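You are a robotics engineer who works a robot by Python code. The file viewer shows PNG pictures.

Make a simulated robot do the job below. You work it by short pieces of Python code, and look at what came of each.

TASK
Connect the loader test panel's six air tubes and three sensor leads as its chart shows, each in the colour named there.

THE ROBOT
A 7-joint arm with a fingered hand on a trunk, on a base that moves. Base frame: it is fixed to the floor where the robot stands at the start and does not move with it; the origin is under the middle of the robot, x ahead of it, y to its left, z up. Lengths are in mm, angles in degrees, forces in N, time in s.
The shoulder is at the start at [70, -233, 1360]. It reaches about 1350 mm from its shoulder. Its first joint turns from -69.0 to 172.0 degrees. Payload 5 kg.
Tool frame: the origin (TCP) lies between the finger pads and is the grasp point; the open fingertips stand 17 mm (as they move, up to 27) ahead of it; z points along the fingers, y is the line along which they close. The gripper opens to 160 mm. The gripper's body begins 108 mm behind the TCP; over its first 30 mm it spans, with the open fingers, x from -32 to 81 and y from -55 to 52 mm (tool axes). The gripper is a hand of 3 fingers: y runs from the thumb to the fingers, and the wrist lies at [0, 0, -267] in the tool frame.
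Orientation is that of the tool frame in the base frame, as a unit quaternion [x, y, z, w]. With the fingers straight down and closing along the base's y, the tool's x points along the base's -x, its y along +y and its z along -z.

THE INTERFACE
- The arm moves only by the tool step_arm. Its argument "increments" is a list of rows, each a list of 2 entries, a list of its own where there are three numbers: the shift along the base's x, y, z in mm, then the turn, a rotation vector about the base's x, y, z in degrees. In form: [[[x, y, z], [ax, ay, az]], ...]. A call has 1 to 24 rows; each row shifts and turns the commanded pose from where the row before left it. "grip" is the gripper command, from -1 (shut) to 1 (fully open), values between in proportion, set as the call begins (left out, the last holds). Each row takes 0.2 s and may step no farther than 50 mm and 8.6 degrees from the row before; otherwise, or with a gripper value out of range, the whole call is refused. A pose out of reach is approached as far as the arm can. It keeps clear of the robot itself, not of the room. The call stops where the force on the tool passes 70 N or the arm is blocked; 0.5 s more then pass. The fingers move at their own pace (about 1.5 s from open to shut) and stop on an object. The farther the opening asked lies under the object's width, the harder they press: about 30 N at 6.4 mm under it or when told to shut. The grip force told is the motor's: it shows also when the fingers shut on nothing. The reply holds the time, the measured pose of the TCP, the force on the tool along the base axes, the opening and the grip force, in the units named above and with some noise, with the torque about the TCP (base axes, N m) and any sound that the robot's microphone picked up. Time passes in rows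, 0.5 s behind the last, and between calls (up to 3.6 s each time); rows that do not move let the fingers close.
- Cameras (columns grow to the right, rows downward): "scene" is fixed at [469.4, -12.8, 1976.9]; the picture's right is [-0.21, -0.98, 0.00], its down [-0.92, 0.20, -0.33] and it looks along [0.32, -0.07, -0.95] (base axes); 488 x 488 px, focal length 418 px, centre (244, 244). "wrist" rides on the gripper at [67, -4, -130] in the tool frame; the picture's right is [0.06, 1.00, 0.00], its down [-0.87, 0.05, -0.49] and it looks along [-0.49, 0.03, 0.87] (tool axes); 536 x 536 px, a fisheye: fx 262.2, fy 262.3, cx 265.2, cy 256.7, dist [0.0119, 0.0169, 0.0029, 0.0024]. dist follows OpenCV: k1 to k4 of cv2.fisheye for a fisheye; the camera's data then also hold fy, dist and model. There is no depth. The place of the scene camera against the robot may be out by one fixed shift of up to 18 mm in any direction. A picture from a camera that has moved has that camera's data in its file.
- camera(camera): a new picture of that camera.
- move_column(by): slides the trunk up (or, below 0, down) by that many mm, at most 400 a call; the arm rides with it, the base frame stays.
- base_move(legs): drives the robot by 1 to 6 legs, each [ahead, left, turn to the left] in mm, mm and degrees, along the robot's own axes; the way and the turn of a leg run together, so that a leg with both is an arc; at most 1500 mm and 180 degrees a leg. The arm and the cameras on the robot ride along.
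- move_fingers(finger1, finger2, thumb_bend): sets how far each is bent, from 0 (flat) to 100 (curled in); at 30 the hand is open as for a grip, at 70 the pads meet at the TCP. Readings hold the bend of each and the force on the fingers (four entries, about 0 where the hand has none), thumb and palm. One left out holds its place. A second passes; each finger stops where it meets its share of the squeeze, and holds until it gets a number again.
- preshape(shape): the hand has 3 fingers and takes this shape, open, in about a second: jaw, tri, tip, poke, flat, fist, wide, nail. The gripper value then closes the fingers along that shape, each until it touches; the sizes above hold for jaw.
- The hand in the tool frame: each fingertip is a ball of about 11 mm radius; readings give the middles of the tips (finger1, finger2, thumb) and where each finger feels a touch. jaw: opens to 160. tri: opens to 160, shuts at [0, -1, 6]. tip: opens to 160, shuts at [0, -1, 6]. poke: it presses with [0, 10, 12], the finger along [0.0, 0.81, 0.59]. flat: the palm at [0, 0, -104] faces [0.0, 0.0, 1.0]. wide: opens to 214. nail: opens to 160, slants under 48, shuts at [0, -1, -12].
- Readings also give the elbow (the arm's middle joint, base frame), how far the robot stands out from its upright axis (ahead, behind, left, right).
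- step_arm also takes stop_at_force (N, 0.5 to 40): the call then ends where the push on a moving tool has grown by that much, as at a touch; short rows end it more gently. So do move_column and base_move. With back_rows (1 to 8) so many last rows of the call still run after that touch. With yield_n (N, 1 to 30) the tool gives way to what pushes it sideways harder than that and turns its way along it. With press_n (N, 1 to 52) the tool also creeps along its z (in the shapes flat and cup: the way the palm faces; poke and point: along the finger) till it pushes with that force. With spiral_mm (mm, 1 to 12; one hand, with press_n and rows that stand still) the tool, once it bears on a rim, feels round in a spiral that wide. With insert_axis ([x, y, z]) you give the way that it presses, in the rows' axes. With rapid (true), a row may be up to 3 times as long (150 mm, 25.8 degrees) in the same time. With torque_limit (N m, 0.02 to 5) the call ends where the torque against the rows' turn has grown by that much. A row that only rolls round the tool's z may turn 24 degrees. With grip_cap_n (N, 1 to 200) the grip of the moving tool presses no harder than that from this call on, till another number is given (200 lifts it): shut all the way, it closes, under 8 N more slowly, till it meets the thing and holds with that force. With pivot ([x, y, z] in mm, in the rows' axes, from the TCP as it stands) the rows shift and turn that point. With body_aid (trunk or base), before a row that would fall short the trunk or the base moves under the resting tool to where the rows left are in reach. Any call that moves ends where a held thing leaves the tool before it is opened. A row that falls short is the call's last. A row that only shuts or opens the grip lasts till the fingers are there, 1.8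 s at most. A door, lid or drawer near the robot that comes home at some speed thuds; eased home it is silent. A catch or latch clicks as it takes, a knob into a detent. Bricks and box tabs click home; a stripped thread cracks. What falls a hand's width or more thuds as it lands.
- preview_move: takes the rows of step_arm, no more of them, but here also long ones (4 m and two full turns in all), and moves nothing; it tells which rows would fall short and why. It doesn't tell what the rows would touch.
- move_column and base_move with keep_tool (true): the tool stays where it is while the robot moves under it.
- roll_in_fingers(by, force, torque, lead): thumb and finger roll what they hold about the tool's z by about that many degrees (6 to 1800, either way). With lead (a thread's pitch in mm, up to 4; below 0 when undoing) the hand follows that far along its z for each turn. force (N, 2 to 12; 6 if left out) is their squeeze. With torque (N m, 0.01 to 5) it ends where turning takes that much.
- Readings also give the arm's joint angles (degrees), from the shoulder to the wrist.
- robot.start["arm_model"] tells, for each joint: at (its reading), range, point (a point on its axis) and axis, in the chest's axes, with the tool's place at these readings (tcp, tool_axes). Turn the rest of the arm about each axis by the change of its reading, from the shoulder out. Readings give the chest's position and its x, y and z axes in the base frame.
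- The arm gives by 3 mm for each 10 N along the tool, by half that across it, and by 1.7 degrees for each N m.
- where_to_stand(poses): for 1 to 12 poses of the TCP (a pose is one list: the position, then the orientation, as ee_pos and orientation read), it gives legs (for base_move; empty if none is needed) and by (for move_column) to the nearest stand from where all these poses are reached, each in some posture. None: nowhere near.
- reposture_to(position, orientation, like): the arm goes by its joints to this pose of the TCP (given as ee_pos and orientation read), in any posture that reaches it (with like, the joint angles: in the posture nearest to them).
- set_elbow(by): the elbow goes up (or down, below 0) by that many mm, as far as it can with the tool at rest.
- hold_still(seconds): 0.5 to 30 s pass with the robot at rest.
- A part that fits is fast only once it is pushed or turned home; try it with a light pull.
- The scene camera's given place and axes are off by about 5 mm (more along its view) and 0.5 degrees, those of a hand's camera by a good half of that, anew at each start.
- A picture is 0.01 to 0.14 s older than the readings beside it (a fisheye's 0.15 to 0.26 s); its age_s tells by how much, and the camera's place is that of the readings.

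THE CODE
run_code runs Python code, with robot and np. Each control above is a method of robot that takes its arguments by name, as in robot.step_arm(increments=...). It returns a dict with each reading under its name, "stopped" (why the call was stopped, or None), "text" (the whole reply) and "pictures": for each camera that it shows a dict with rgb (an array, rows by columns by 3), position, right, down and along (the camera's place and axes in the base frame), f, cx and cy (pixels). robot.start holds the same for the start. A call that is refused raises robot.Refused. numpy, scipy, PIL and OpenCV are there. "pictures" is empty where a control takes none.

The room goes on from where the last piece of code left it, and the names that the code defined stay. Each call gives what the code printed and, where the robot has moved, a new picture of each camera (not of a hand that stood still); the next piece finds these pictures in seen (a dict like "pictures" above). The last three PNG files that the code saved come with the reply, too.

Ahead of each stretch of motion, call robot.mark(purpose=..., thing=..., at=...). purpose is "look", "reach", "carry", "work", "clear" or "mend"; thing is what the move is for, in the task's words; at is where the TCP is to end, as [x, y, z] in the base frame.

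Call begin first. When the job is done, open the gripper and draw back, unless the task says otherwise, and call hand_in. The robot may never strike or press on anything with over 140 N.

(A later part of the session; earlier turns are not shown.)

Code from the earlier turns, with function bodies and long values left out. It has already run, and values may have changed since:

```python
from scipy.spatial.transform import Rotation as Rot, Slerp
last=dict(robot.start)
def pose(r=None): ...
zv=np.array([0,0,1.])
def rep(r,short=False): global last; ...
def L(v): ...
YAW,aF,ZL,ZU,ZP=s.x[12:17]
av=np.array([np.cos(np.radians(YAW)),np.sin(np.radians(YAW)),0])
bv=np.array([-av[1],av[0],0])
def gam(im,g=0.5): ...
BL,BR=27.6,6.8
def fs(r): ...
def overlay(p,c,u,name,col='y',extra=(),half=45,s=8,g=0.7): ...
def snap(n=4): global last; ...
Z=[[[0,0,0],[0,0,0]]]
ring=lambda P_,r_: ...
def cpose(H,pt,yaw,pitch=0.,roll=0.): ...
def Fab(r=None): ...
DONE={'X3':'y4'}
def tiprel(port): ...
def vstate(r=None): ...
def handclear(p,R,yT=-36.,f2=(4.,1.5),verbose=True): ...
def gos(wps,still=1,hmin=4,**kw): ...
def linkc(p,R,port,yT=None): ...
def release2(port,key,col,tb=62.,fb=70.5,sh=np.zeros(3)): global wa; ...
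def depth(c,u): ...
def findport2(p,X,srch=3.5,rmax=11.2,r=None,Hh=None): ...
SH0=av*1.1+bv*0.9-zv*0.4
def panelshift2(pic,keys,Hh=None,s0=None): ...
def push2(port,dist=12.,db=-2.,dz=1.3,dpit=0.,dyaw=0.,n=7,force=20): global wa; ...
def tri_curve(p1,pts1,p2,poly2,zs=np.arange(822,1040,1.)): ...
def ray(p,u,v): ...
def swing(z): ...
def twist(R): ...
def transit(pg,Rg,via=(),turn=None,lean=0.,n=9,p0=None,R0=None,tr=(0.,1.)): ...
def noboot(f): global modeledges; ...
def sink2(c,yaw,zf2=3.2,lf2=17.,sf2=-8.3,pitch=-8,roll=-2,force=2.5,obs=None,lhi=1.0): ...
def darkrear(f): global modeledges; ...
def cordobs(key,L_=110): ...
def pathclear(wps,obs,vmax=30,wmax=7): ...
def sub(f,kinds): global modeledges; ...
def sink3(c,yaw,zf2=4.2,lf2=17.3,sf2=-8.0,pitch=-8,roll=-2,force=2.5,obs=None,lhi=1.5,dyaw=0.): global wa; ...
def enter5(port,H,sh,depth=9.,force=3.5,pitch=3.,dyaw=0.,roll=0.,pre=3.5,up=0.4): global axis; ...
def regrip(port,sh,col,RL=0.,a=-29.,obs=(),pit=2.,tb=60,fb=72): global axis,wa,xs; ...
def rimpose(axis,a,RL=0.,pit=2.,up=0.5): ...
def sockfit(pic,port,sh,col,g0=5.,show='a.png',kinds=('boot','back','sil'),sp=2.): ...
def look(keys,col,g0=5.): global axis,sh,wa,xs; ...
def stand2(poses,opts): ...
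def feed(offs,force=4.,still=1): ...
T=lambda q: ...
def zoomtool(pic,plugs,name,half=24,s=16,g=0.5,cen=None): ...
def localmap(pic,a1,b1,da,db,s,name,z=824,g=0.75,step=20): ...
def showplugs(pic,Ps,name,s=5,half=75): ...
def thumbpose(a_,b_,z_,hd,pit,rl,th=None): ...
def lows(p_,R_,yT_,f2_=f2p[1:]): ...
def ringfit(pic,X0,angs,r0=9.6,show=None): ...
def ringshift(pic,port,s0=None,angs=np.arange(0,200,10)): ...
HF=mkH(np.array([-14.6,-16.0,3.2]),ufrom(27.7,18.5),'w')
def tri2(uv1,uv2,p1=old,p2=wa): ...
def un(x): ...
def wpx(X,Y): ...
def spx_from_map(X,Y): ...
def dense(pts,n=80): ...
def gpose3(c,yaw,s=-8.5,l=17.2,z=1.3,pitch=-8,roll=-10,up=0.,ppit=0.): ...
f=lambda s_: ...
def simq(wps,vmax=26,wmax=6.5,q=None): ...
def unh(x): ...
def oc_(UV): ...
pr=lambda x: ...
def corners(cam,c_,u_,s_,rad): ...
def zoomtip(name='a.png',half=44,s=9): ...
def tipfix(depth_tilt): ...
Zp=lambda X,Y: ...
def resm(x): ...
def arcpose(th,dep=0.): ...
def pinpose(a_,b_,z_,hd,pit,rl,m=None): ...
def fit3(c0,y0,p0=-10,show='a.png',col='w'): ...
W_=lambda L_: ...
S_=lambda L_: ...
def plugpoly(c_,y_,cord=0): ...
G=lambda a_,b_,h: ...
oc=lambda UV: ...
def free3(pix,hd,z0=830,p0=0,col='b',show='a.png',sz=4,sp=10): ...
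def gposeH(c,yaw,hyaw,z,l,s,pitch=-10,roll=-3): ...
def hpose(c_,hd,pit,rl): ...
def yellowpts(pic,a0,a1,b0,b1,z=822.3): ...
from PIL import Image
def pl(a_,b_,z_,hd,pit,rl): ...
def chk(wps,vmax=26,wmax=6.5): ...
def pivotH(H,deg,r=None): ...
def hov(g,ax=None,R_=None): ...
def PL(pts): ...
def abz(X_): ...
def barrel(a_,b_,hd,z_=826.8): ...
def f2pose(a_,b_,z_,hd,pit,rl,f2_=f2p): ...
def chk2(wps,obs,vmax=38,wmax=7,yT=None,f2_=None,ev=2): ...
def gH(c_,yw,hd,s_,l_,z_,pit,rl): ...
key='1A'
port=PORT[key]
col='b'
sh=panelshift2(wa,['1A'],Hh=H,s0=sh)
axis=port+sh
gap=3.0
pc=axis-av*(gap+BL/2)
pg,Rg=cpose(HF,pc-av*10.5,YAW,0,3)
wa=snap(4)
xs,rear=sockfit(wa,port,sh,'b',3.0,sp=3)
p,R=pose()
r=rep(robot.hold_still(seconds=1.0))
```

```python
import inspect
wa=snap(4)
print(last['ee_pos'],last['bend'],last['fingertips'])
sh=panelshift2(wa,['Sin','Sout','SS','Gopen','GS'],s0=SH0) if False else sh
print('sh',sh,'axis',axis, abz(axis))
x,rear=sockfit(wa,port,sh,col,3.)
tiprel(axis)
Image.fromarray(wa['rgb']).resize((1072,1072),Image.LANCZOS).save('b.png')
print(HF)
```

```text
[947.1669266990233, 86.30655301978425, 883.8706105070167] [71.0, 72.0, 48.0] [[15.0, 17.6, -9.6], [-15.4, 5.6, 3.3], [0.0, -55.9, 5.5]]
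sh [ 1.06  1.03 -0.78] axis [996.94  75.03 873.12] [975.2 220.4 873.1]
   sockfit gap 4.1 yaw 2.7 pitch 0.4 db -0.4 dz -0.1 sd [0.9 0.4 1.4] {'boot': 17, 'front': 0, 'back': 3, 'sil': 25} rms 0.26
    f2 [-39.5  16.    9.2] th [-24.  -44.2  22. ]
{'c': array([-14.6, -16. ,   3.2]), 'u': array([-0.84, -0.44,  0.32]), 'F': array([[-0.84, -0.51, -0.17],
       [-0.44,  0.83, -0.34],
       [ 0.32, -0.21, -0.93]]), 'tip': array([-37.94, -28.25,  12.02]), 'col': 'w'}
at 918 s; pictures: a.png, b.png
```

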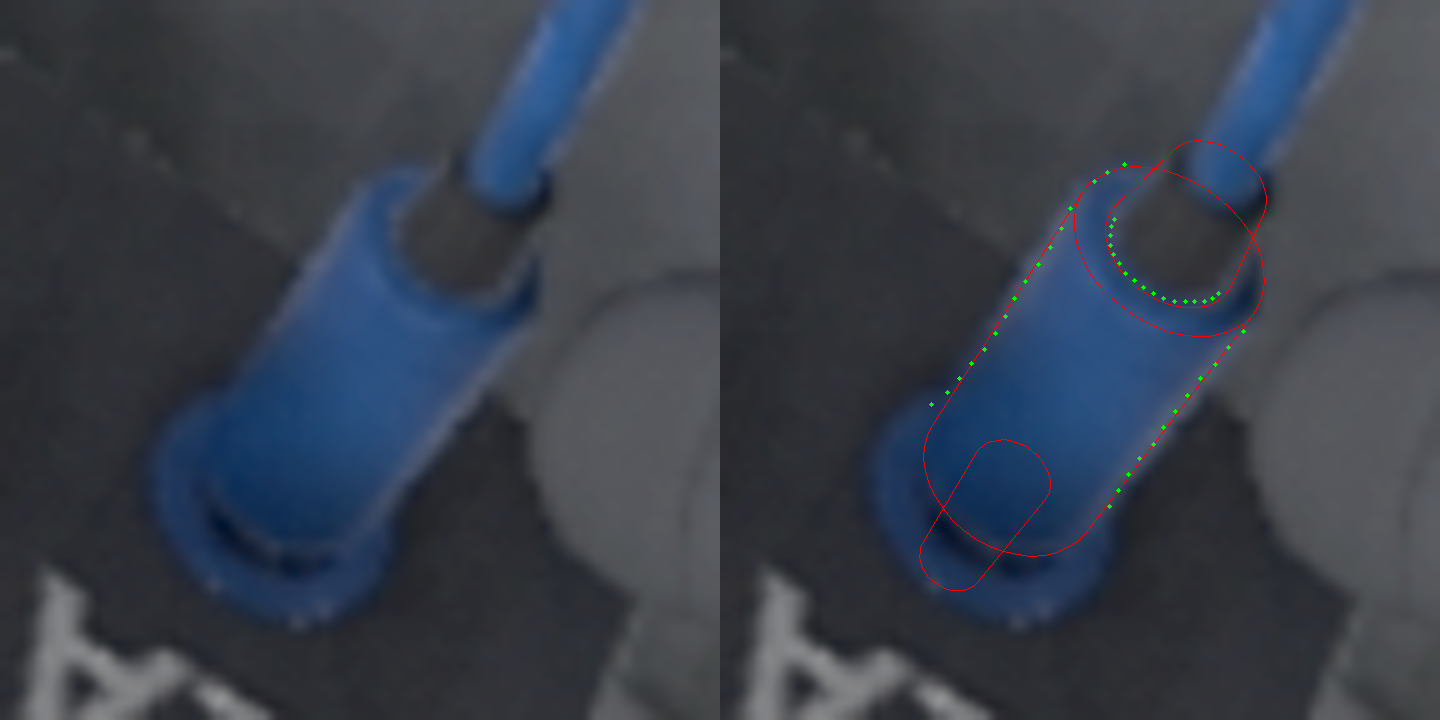

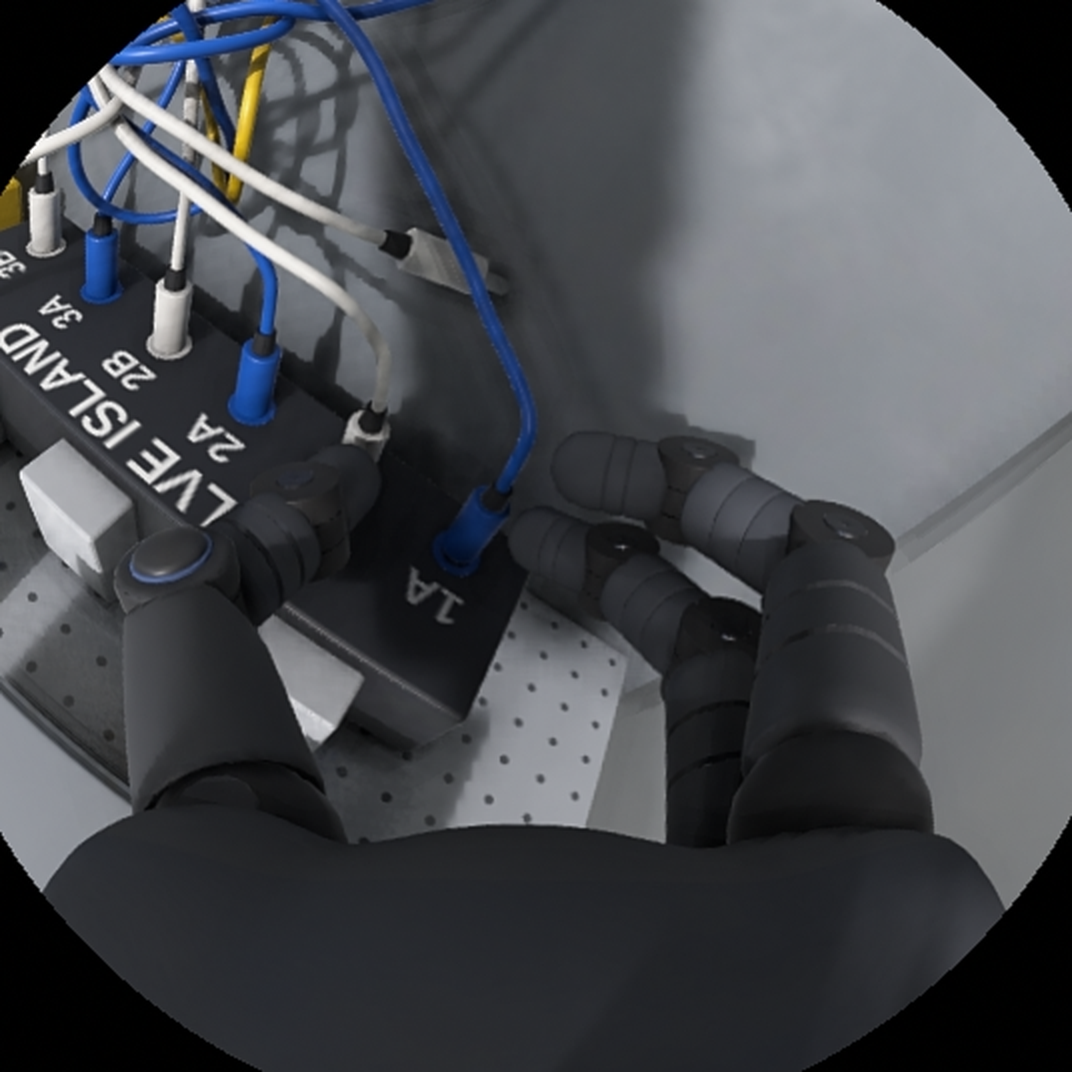

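```python
pc=axis-av*(3.3+BL/2)
pg,Rg=cpose(HF,pc-av*10.8-zv*1.2,YAW,0,3)
print(pg,pose()[0], np.degrees(Rot.from_matrix(Rg@pose()[1].T).magnitude()))
robot.mark(purpose='mend',thing='blue tube fitting in 1A',at=L(pg))
r=rep(robot.move_fingers(thumb_bend=59.5,finger2=71)); fs(r); Fab(r); tiprel(axis)
```

```text
[950.22  88.73 867.31] [947.17  86.31 883.87] 0.6475757287395251
ee_pos [947.9, 86.1, 884.6] | contact_force [0.4, 1.0, -0.1] | moment [0.0, -0.06, 0.01] | opening 39.8 | grip_force 0.0 | joint angles [43.8, 13.7, -15.9, 49.6, -13.7, -79.7, -71.0] | elbow [397.4, -86.2, 1175.3]  
     ['mean force: [0.19, 0.01, -0.16]']
   tips [[15.0, 17.6, -9.6], [-14.9, 9.3, 4.6], [0.8, -33.8, 5.3]] [71.0, 71.0, 60.0] ff [0.1, 0.0, 0.0, 0.1, 0.0, 0.0] dist 45.9
   F mean a,b,z [ 0.2  0.  -0.2] now [ 0.2  1.  -0.1]
    f2 [-40.4  18.6   7.5] th [-34.  -26.   16.3]
at 919 s; pictures: scene, wrist
```

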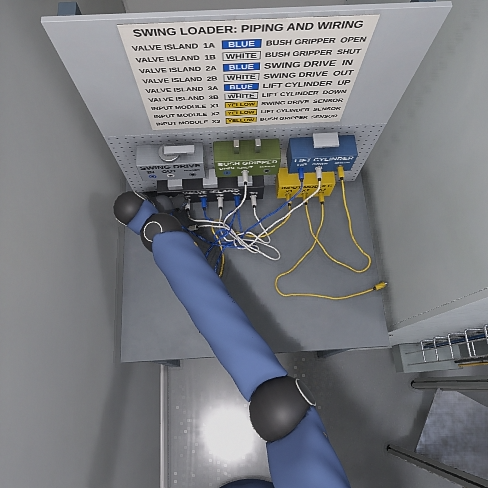

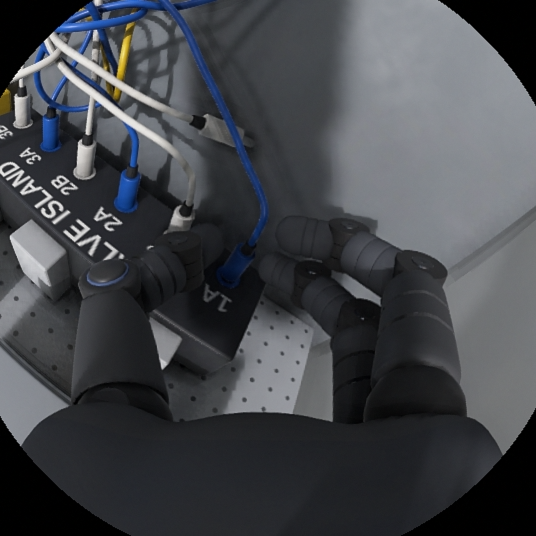

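```python
def relax(p,R,pts): 
    return [np.array([(w-axis)@av,(w-axis)@bv,(w-axis)[2]]).round(1) for w in [p+R@np.array(t) for t in pts]]
f2c=[-15.4,0.5,1.5]; thc=[0,-27,5.6]
for nm,pp in (('pg',pg),('old',np.array([951.7,86.4,871.1]))):
    print(nm,relax(pp,Rg,[last['fingertips'][1],last['fingertips'][2],f2c,thc,HF['c'],HF['c']-HF['u']*8]))
    print(linkc(pp,Rg,port), handclear(pp,Rg,-33.8,(9.3,4.6)))
```

```text
pg [array([-38.4,  21.4,  -9.9]), array([-32.3, -23.2,  -1. ]), array([-35. ,  14.7,  -4.3]), array([-34.5, -17.1,  -3.1]), array([-27.9,   0. ,  -1.2]), array([-35.9,   0. ,  -1.2])]
   hand clear {'f1': 59.9, 'f2': 25.9, 'th': 17.0, 'body': 38.7}
22.595996842167153 17.0
old [array([-36.5,  19.3,  -6.1]), array([-30.5, -25.3,   2.8]), array([-33.2,  12.6,  -0.5]), array([-32.7, -19.2,   0.7]), array([-26.1,  -2.1,   2.6]), array([-34.1,  -2.1,   2.6])]
   hand clear {'f1': 58.1, 'f2': 24.1, 'th': 15.2, 'body': 36.9}
20.787431862997618 15.2
at 919 s; pictures: none, as the robot has not moved
```

```python
pg2=pg+zv*1.5-av*0.5-bv*0.3
r=gos([(pg2,Rg)],still=3,vmax=7,stop_at_force=5); fs(r); Fab(r)
wa=snap(3); tiprel(axis)
x,rear=sockfit(wa,port,sh,col,3.)
p,R=pose(); print(R.T@(rear-p))
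Image.fromarray(wa['rgb'][180:330,170:320]).resize((900,900),Image.BICUBIC).save('b.png')
```

```text
sim end q [ 45.  13. -17.  45. -13. -77. -71.] min margin 36 min clear 41 rows 5
   hand clear start 19 min 18 end 18
ee_pos [948.7, 88.4, 869.1] | contact_force [0.0, -0.9, -0.1] | moment [0.02, 0.03, 0.0] | opening 39.7 | grip_force 0.1 | joint angles [44.5, 13.4, -16.9, 46.8, -12.9, -77.8, -70.6] | elbow [397.9, -76.4, 1175.3]  
     ['mean force: [0.3, -0.13, -0.32]', "joints allow a turn about the tool's z of: [360.0, -210.0]"]
   tips [[15.0, 17.6, -9.6], [-14.9, 9.3, 4.6], [0.8, -33.8, 5.3]] [71.0, 71.0, 60.0] ff [0.0, 0.0, 0.0, 0.0, 0.0, 0.0] dist 45.9
   F mean a,b,z [ 0.3 -0.1 -0.3] now [ 0.1 -0.9 -0.1]
    f2 [-39.7  21.5  -9.6] th [-33.7 -23.2  -0.8]
   sockfit gap 3.8 yaw 2.6 pitch 0.8 db -0.3 dz -0.0 sd [1.2 0.5 1.7] {'boot': 12, 'front': 0, 'back': 3, 'sil': 12} rms 0.15
[-11.98 -16.86   2.45]
at 921 s; pictures: scene, wrist, a.png, b.png
```

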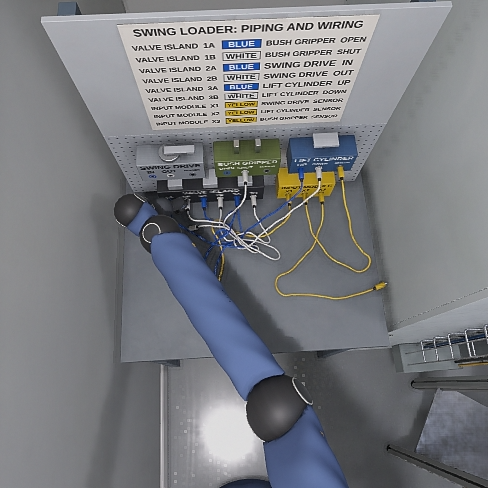

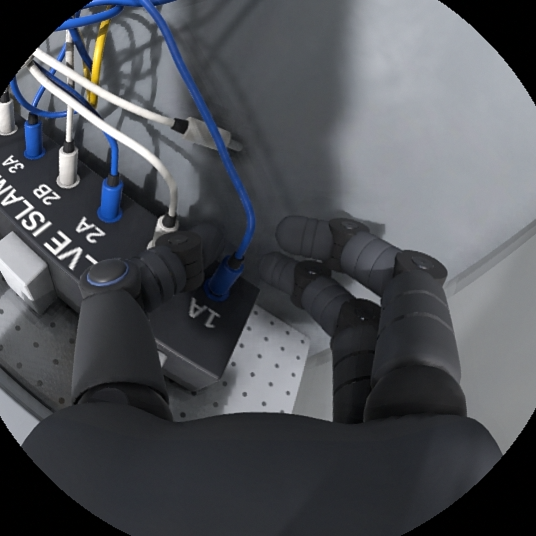

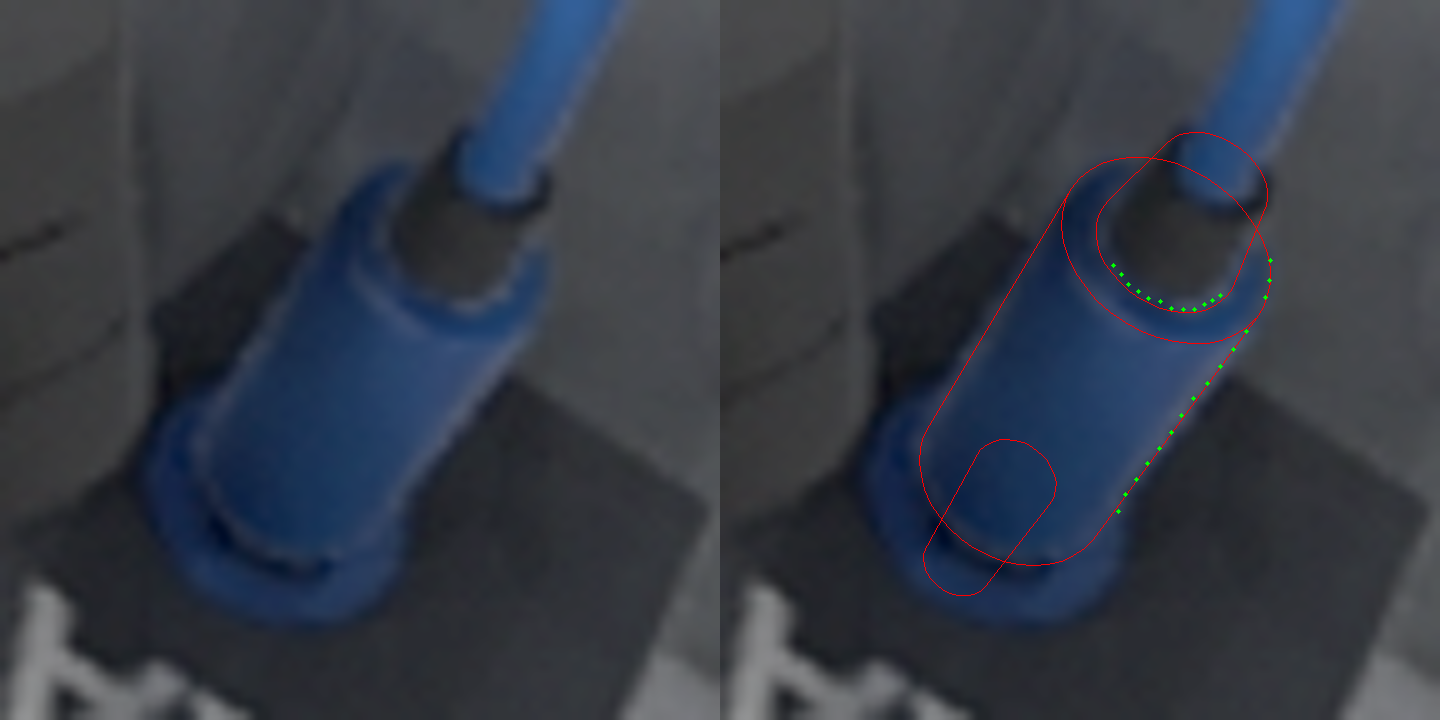

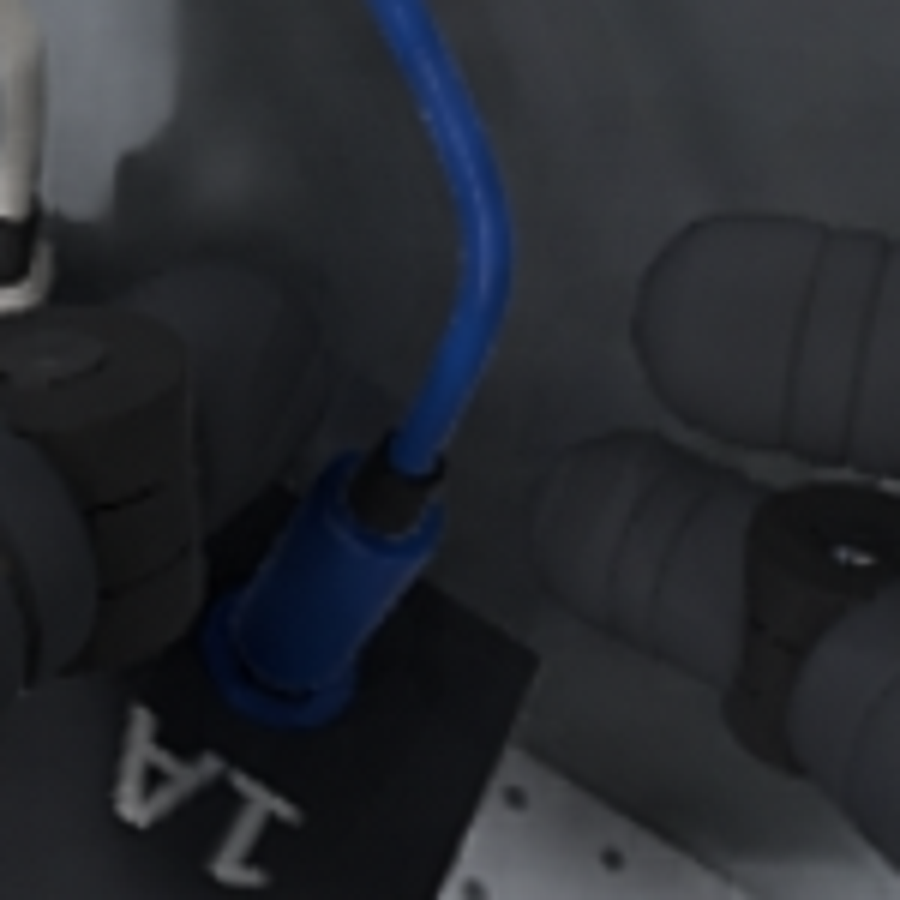

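```python
r=rep(robot.move_fingers(thumb_bend=63,finger2=75.5)); fs(r); Fab(r); vstate()
wa=snap(3); tiprel(axis); print(r.get('touch'))
Image.fromarray(gam(wa['rgb'][180:330,170:320],0.7) if 'gam' in globals() else wa['rgb']).resize((900,900),Image.BICUBIC).save('b.png')
```

```text
ee_pos [948.2, 88.2, 868.7] | contact_force [-1.4, -1.4, 0.6] | moment [0.02, -0.02, -0.01] | opening 30.8 | grip_force 1.4 | joint angles [44.5, 13.3, -16.9, 46.8, -12.9, -77.9, -70.5] | elbow [397.7, -79.5, 1177.4]  
     ['mean force: [-0.46, -0.81, 0.01]', 'touch: [-, [-15.5, -9.4, 1.4], [-8.2, -20.6, 2.4]]']
   tips [[15.0, 17.6, -9.6], [-15.0, -0.2, -2.5], [-0.3, -24.8, 4.2]] [71.0, 75.0, 63.0] ff [0.1, 1.6, 0.1, 0.0, 2.6, 0.0] dist 29.4
   F mean a,b,z [-0.3 -0.9  0. ] now [-1.2 -1.6  0.6]
   dist 29.4  f2 touch offset [-0.5 -9.2  3.9] 10.0  thumb offset [-7.9  4.2 -1.8]
    f2 [-38.7  14.4  -1. ] th [-38.1 -14.9  -3.1] touch-f2 [-33.    6.3  -1.9] touch-th [-33.9  -7.1  -1.1]
[None, [-15.5, -9.4, 1.4], [-8.2, -20.6, 2.4]]
at 922 s; pictures: scene, wrist, b.png
```

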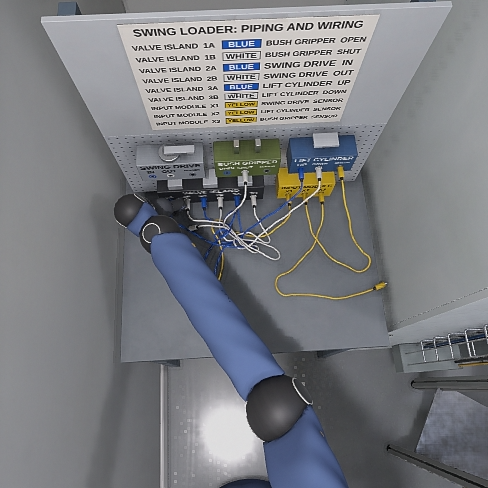

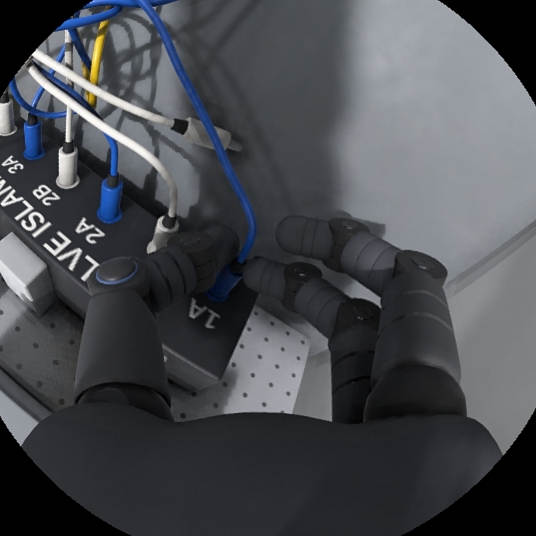

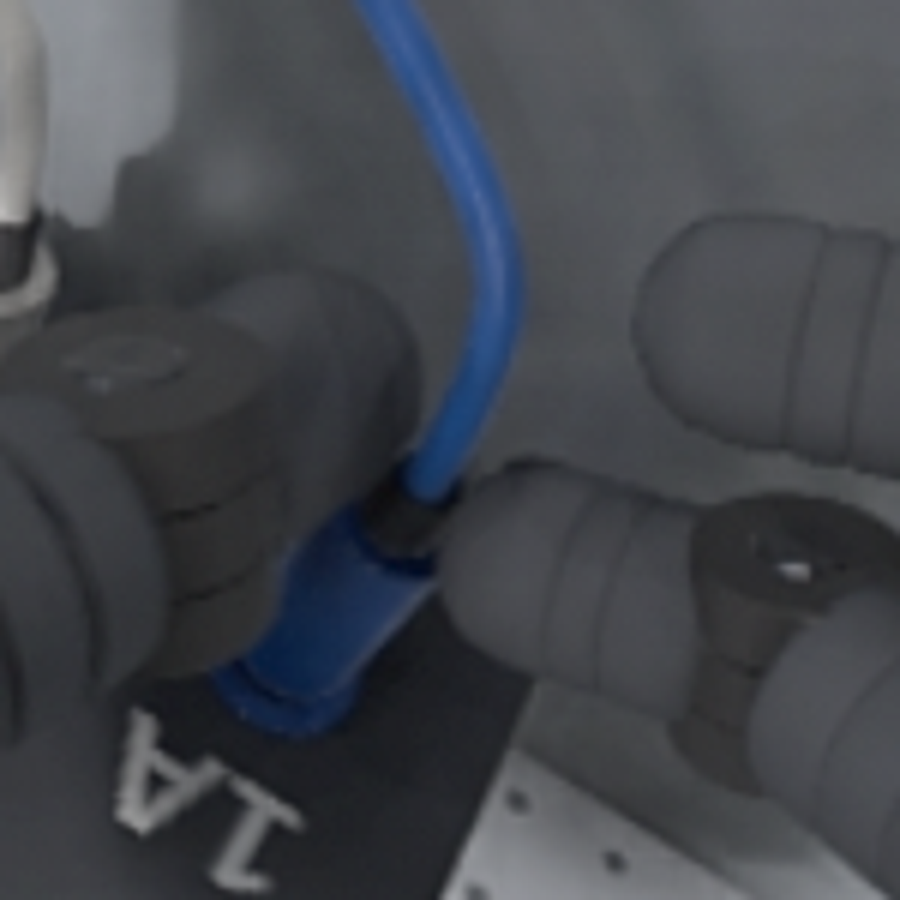

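```python
r=rep(robot.move_fingers(thumb_bend=66,finger2=80)); fs(r); Fab(r); vstate(); tiprel(axis)
wa=snap(3); tiprel(axis)
Image.fromarray(gam(wa['rgb'][180:330,170:320],0.7)).resize((900,900),Image.BICUBIC).save('b.png')
```

```text
ee_pos [948.0, 88.9, 867.8] | contact_force [-2.7, -0.9, -0.4] | moment [0.03, 0.02, 0.06] | opening 25.8 | grip_force 9.5 | joint angles [44.4, 13.3, -16.9, 46.8, -12.9, -77.8, -70.6] | elbow [397.7, -79.5, 1177.4]  
     ['mean force: [-3.23, -0.4, 0.16]', 'touch: [-, [-16.0, -8.4, -2.5], [-6.9, -15.4, -0.3]]']
   tips [[15.0, 17.6, -9.6], [-13.9, -1.9, -5.7], [-0.2, -17.7, 6.2]] [71.0, 76.0, 68.0] ff [0.0, 9.6, 0.0, 0.0, 9.0, 0.0] dist 24.1
   F mean a,b,z [-3.1 -0.9  0.2] now [-2.5 -1.3 -0.4]
   dist 24.1  f2 touch offset [-2.1 -6.5  3.2] 7.5  thumb offset [-6.7  2.3 -6.5]
    f2 [-39.8  12.8   3.4] th [-40.5  -9.3  -5.9] touch-f2 [-34.1   7.9   2.7] touch-th [-38.   -3.    0.9]
    f2 [-39.3  12.6   2. ] th [-40.   -9.6  -7.3] touch-f2 [-33.7   7.7   1.3] touch-th [-37.5  -3.2  -0.5]
at 924 s; pictures: scene, wrist, b.png
```

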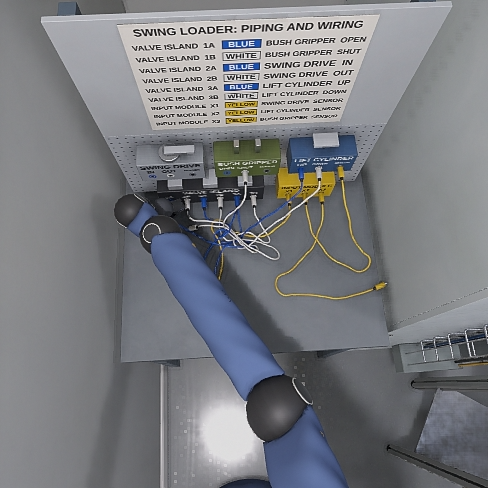

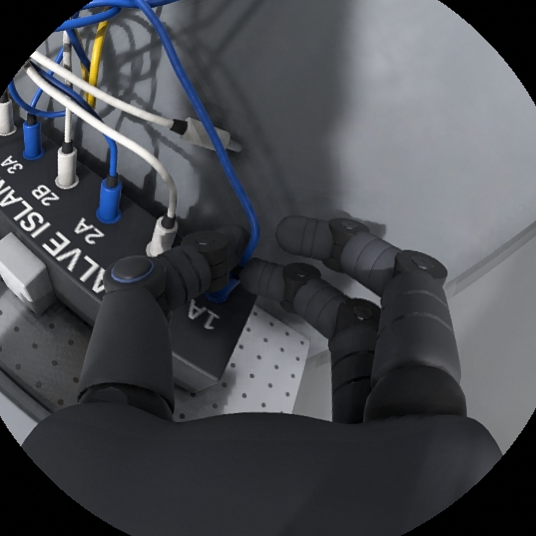

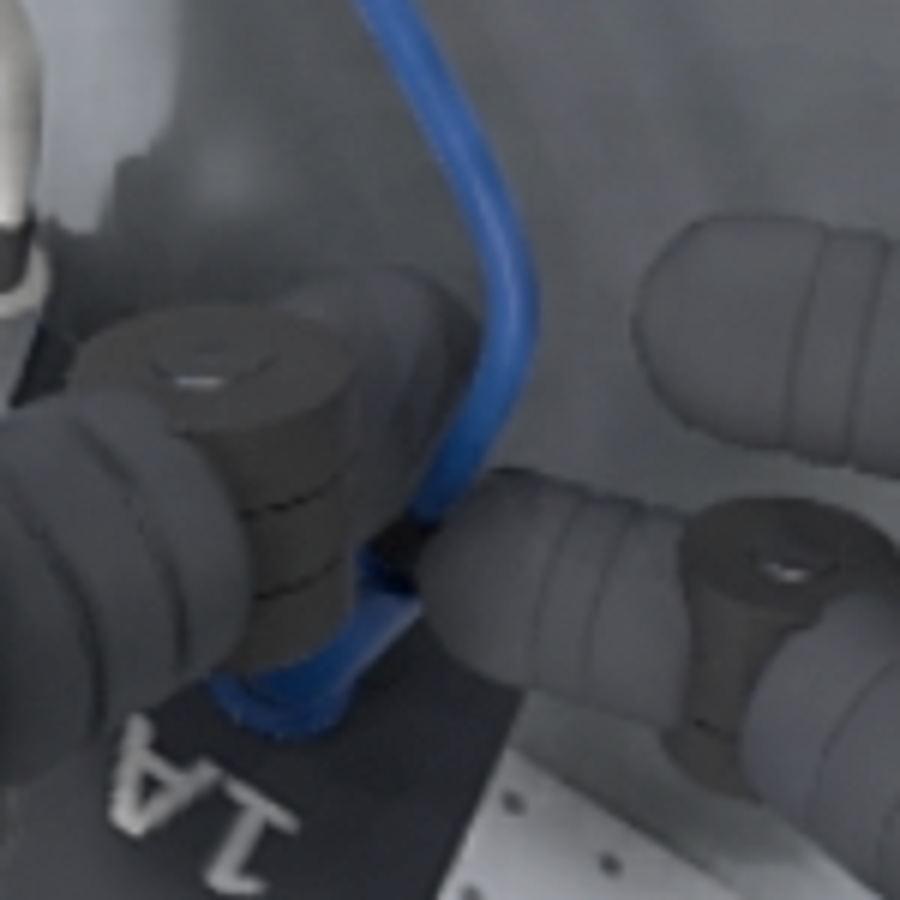

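```python
robot.mark(purpose='work',thing='blue tube fitting in 1A: press home',at=L(pose()[0]+av*5))
r=feed([(9*t,-2.0*t,1.0*t,0) for t in np.linspace(1/6,1,6)],force=26,still=2)
print('heard' in r['text'], r['text'][-300:])
wa=snap(3); tiprel(axis)
Image.fromarray(gam(wa['rgb'][180:330,170:320],0.7)).resize((900,900),Image.BICUBIC).save('b.png')
```

```text
hand clear {'f1': 52.7, 'f2': 17.0, 'th': 13.7, 'body': 31.9}
   link 19.9
ee_pos [951.7, 86.0, 867.0] | contact_force [-21.1, -0.3, 0.2] | moment [0.03, -0.12, -0.07] | opening 22.2 | grip_force 19.2 | joint angles [45.3, 13.3, -17.1, 45.0, -12.9, -77.1, -70.7] | elbow [403.7, -76.9, 1183.9]  
     ['mean force: [-23.09, 1.4, -0.07]', 'touch: [-, [-16.3, -6.8, -3.1], [-7.8, -16.3, 0.1]]', "joints allow a turn about the tool's z of: [360.0, -210.0]"]
   tips [[15.0, 17.6, -9.6], [-14.8, 1.5, -4.1], [-0.2, -15.6, 2.0]] [71.0, 76.0, 67.0] ff [0.0, 19.1, 0.1, 0.0, 19.2, 0.0] dist 23.3
   F mean a,b,z [-23.   -2.   -0.1] now [-20.8  -3.4   0.2]
   dist 23.3  f2 touch offset [-1.5 -8.3  1. ] 8.5  thumb offset [-7.6 -0.7 -1.9]
False turn about the tool's z of: [360.0, -210.0]
trunk travel left (down, up): [-935.0, 5.0]
robot x, y, heading: [-176.0, 67.9, 22.2]
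stands out: [1083.0, 280.0, 280.0, 466.0]
chest position: [-171.9, 64.7, 1544.7]
chest axes: [[0.9262, 0.3769, -0.004], [-0.3769, 0.9262, 0.0029], [0.0048, -0.0012, 1.0]]
    f2 [-36.   13.8   0.3] th [-38.8  -9.   -3.3] touch-f2 [-30.7   7.4   2.1] touch-th [-32.7  -5.5   0.2]
at 926 s; pictures: scene, wrist, b.png
```

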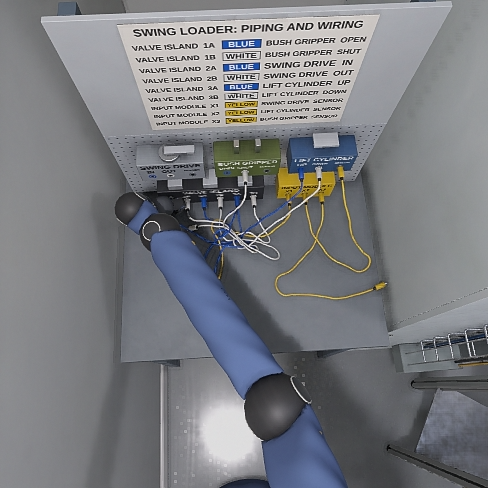

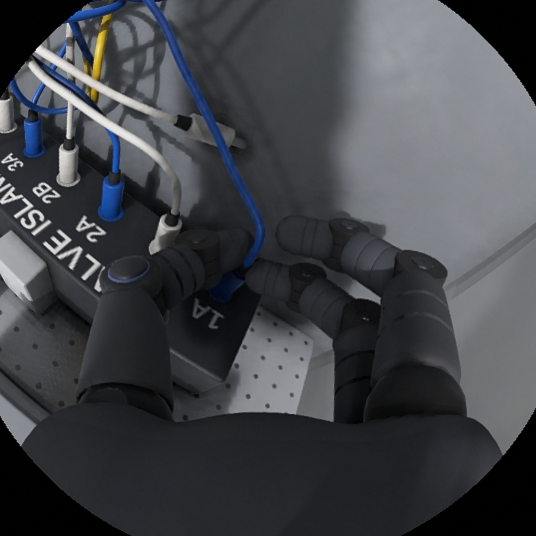

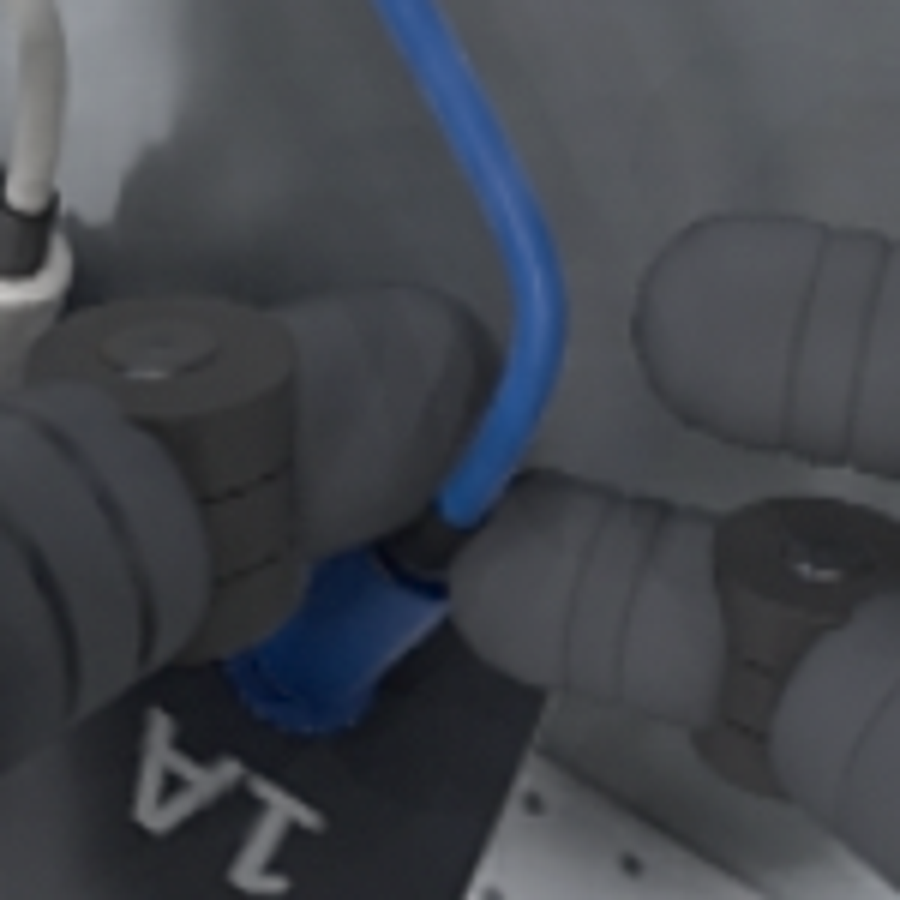

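```python
r=feed([(4*t,-1.6*t,0.3*t,0) for t in np.linspace(1/4,1,4)],force=12,still=2)
print('heard' in r['text'], [l for l in r['text'].split('\n') if 'heard' in l])
wa=snap(3); tiprel(axis)
Image.fromarray(gam(wa['rgb'][180:330,170:320],0.7)).resize((900,900),Image.BICUBIC).save('b.png')
```

```text
hand clear {'f1': 54.1, 'f2': 19.4, 'th': 15.7, 'body': 32.7}
   link 21.9
ee_pos [954.8, 86.4, 867.4] | contact_force [-22.6, 1.9, -1.4] | moment [0.01, -0.17, -0.01] | opening 20.8 | grip_force 20.4 | joint angles [45.7, 13.3, -17.1, 44.2, -13.0, -76.6, -70.9] | elbow [405.1, -74.7, 1187.2]  
     ['mean force: [-23.96, 1.15, -0.67]', 'touch: [-, [-16.0, -4.8, -2.1], [-7.8, -13.4, -0.1]]', "joints allow a turn about the tool's z of: [360.0, -210.0]", 'heard: snap']
   tips [[15.0, 17.6, -9.6], [-15.0, 2.5, -4.5], [-0.4, -13.2, 1.7]] [71.0, 75.0, 67.0] ff [0.1, 18.7, 0.0, 0.0, 20.5, 0.0] dist 22.3
   F mean a,b,z [-23.9  -2.4  -0.7] now [-22.6  -1.4  -1.4]
   dist 22.3  f2 touch offset [-1.  -7.3  2.4] 7.7  thumb offset [-7.4 -0.2 -1.8]
True ['heard: snap']
    f2 [-32.8  14.7   0.4] th [-36.2  -7.   -3.7] touch-f2 [-28.    8.6   0.5] touch-th [-30.5  -3.1  -0.5]
at 927 s; pictures: scene, wrist, b.png
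```

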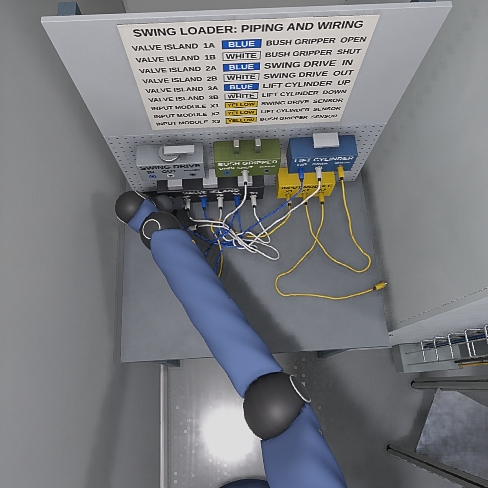

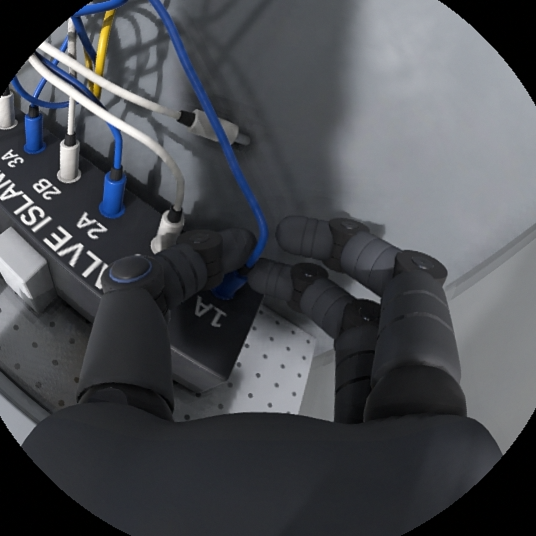

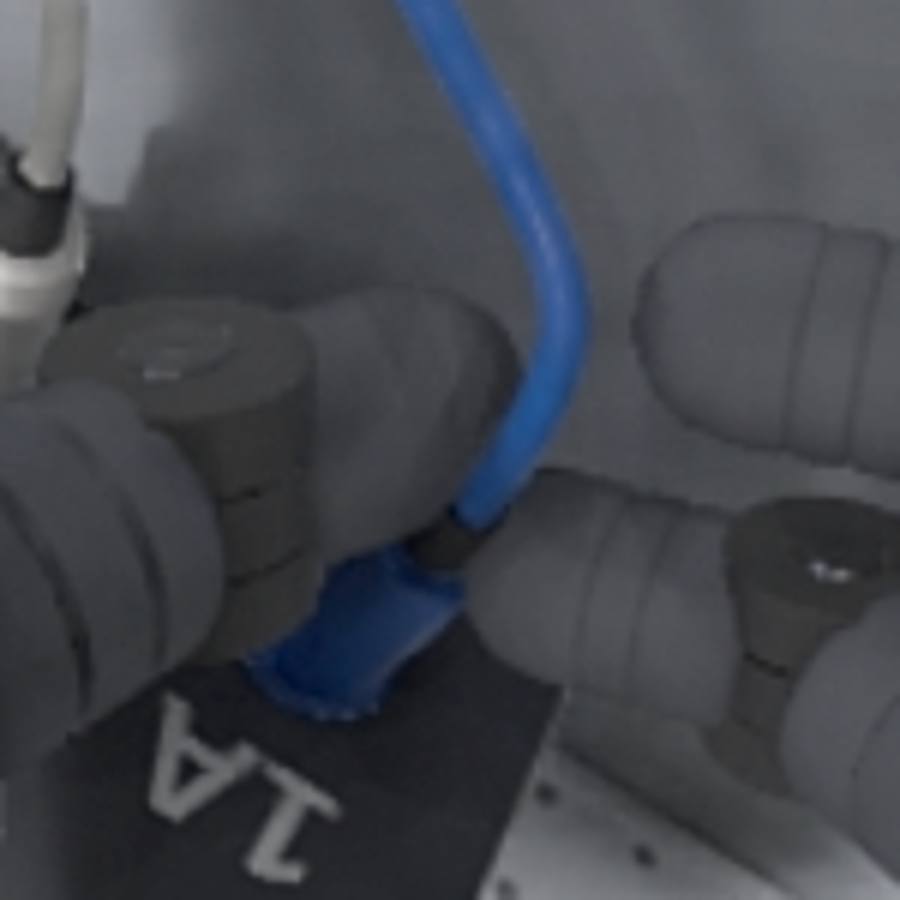

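```python
robot.mark(purpose='work',thing='blue tube fitting in 1A: light pull test',at=L(pose()[0]-av*8))
r=rep(robot.step_arm(increments=[[L((-av*12.5+bv*3.2-zv*0.8)/5),[0,0,0]]]*5+Z*2)); fs(r); Fab(r); vstate()
wa=snap(3); tiprel(axis)
overlay(wa,axis-av*(BL/2),av,'a.png',col,extra=[ring(axis,9.6)])
Image.fromarray(gam(wa['rgb'][180:330,170:320],0.7)).resize((900,900),Image.BICUBIC).save('b.png')
```

```text
ee_pos [950.8, 87.2, 867.4] | contact_force [2.2, -1.0, -0.2] | moment [0.06, 0.09, 0.05] | opening 24.0 | grip_force 5.9 | joint angles [44.7, 13.3, -16.7, 46.5, -13.2, -77.8, -70.5] | elbow [398.1, -79.5, 1180.8]  
     ['mean force: [3.35, -0.98, -0.04]', 'touch: [-, [-13.3, -10.5, -4.1], [-7.1, -15.3, -3.9]]', "joints allow a turn about the tool's z of: [360.0, -210.0]"]
   tips [[15.0, 17.6, -9.6], [-15.1, -3.4, -4.9], [-0.6, -17.1, 1.6]] [71.0, 77.0, 66.0] ff [0.0, 5.9, 0.0, 0.0, 6.2, 0.0] dist 21.0
   F mean a,b,z [ 3.5 -0.5 -0. ] now [ 2.3 -0.7 -0.2]
   dist 21.0  f2 touch offset [ 1.8 -7.1  0.8] 7.4  thumb offset [-6.5  1.8 -5.5]
    f2 [-36.8  12.2   3.1] th [-40.8  -7.8  -1.9] touch-f2 [-34.9   5.1   4.1] touch-th [-37.9  -2.1   4.1]
at 929 s; pictures: scene, wrist, a.png, b.png
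```

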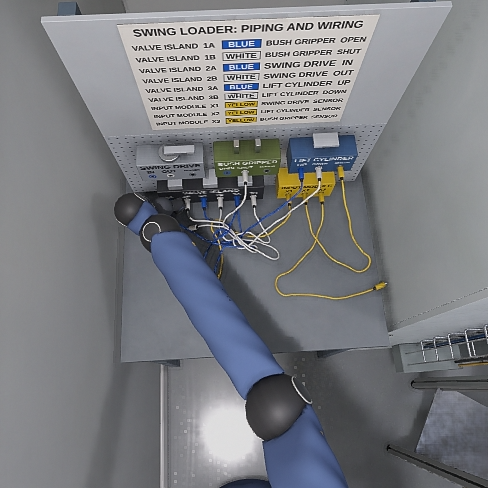

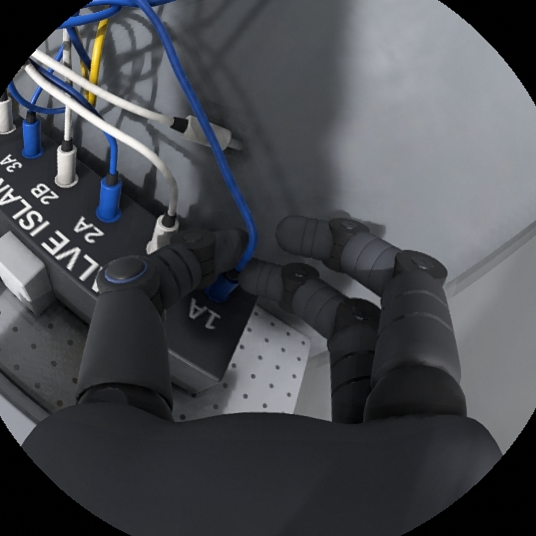

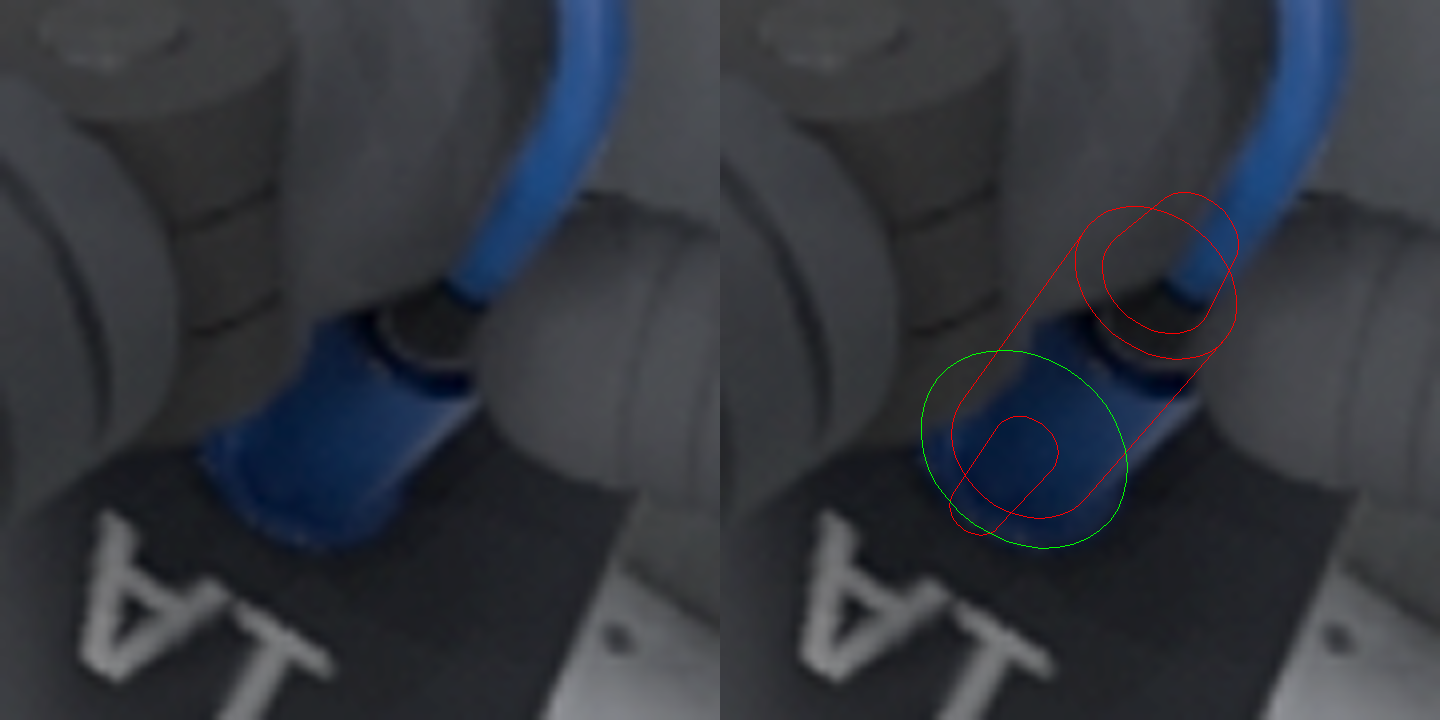

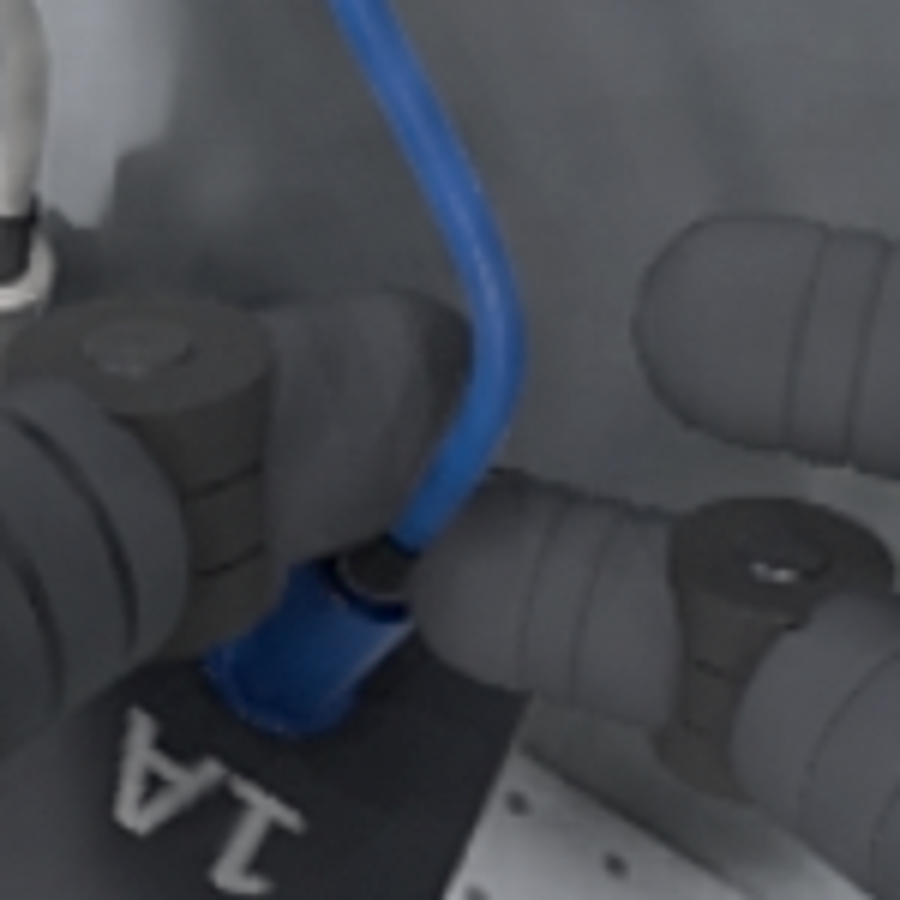

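```python
release2(port,key,col,60,71.5,sh)
x,rear=sockfit(wa,port,sh,col,0.)
print(DONE)
```

```text
ee_pos [949.4, 90.0, 869.5] | contact_force [0.1, 0.8, -0.5] | moment [0.01, 0.03, -0.03] | opening 37.1 | grip_force 0.0 | joint angles [44.7, 13.3, -16.9, 46.6, -13.1, -77.9, -70.4] | elbow [398.1, -79.5, 1180.8]  
     ['mean force: [0.34, -0.33, -0.19]']
   tips [[15.0, 17.6, -9.6], [-15.1, 8.5, 5.6], [0.4, -30.9, 4.1]] [71.0, 71.0, 60.0] ff [0.0, 0.1, 0.0, 0.1, 0.0, 0.0] dist 42.4
   F mean a,b,z [ 0.4 -0.3 -0.2] now [-0.   0.8 -0.5]
    f2 [-38.7  22.5  -8.6] th [-34.8 -18.5   1.2]
   sockfit gap 0.6 yaw -1.8 pitch -1.9 db -0.0 dz 0.1 sd [2.2 0.9 2.9] {'boot': 2, 'front': 0, 'back': 1, 'sil': 17} rms 0.44
{'X3': 'y4', 'X2': 'y', 'LS': 'y', '3A': 'b', '3B': 'w', 'Ldown': 'w', 'X1': 'y', '2B': 'w3', '2A': 'b', '1B': 'w', 'Gshut': 'w', 'Lup': 'b', '1A': 'b'}
at 930 s; pictures: scene, wrist, b.png, a.png
```

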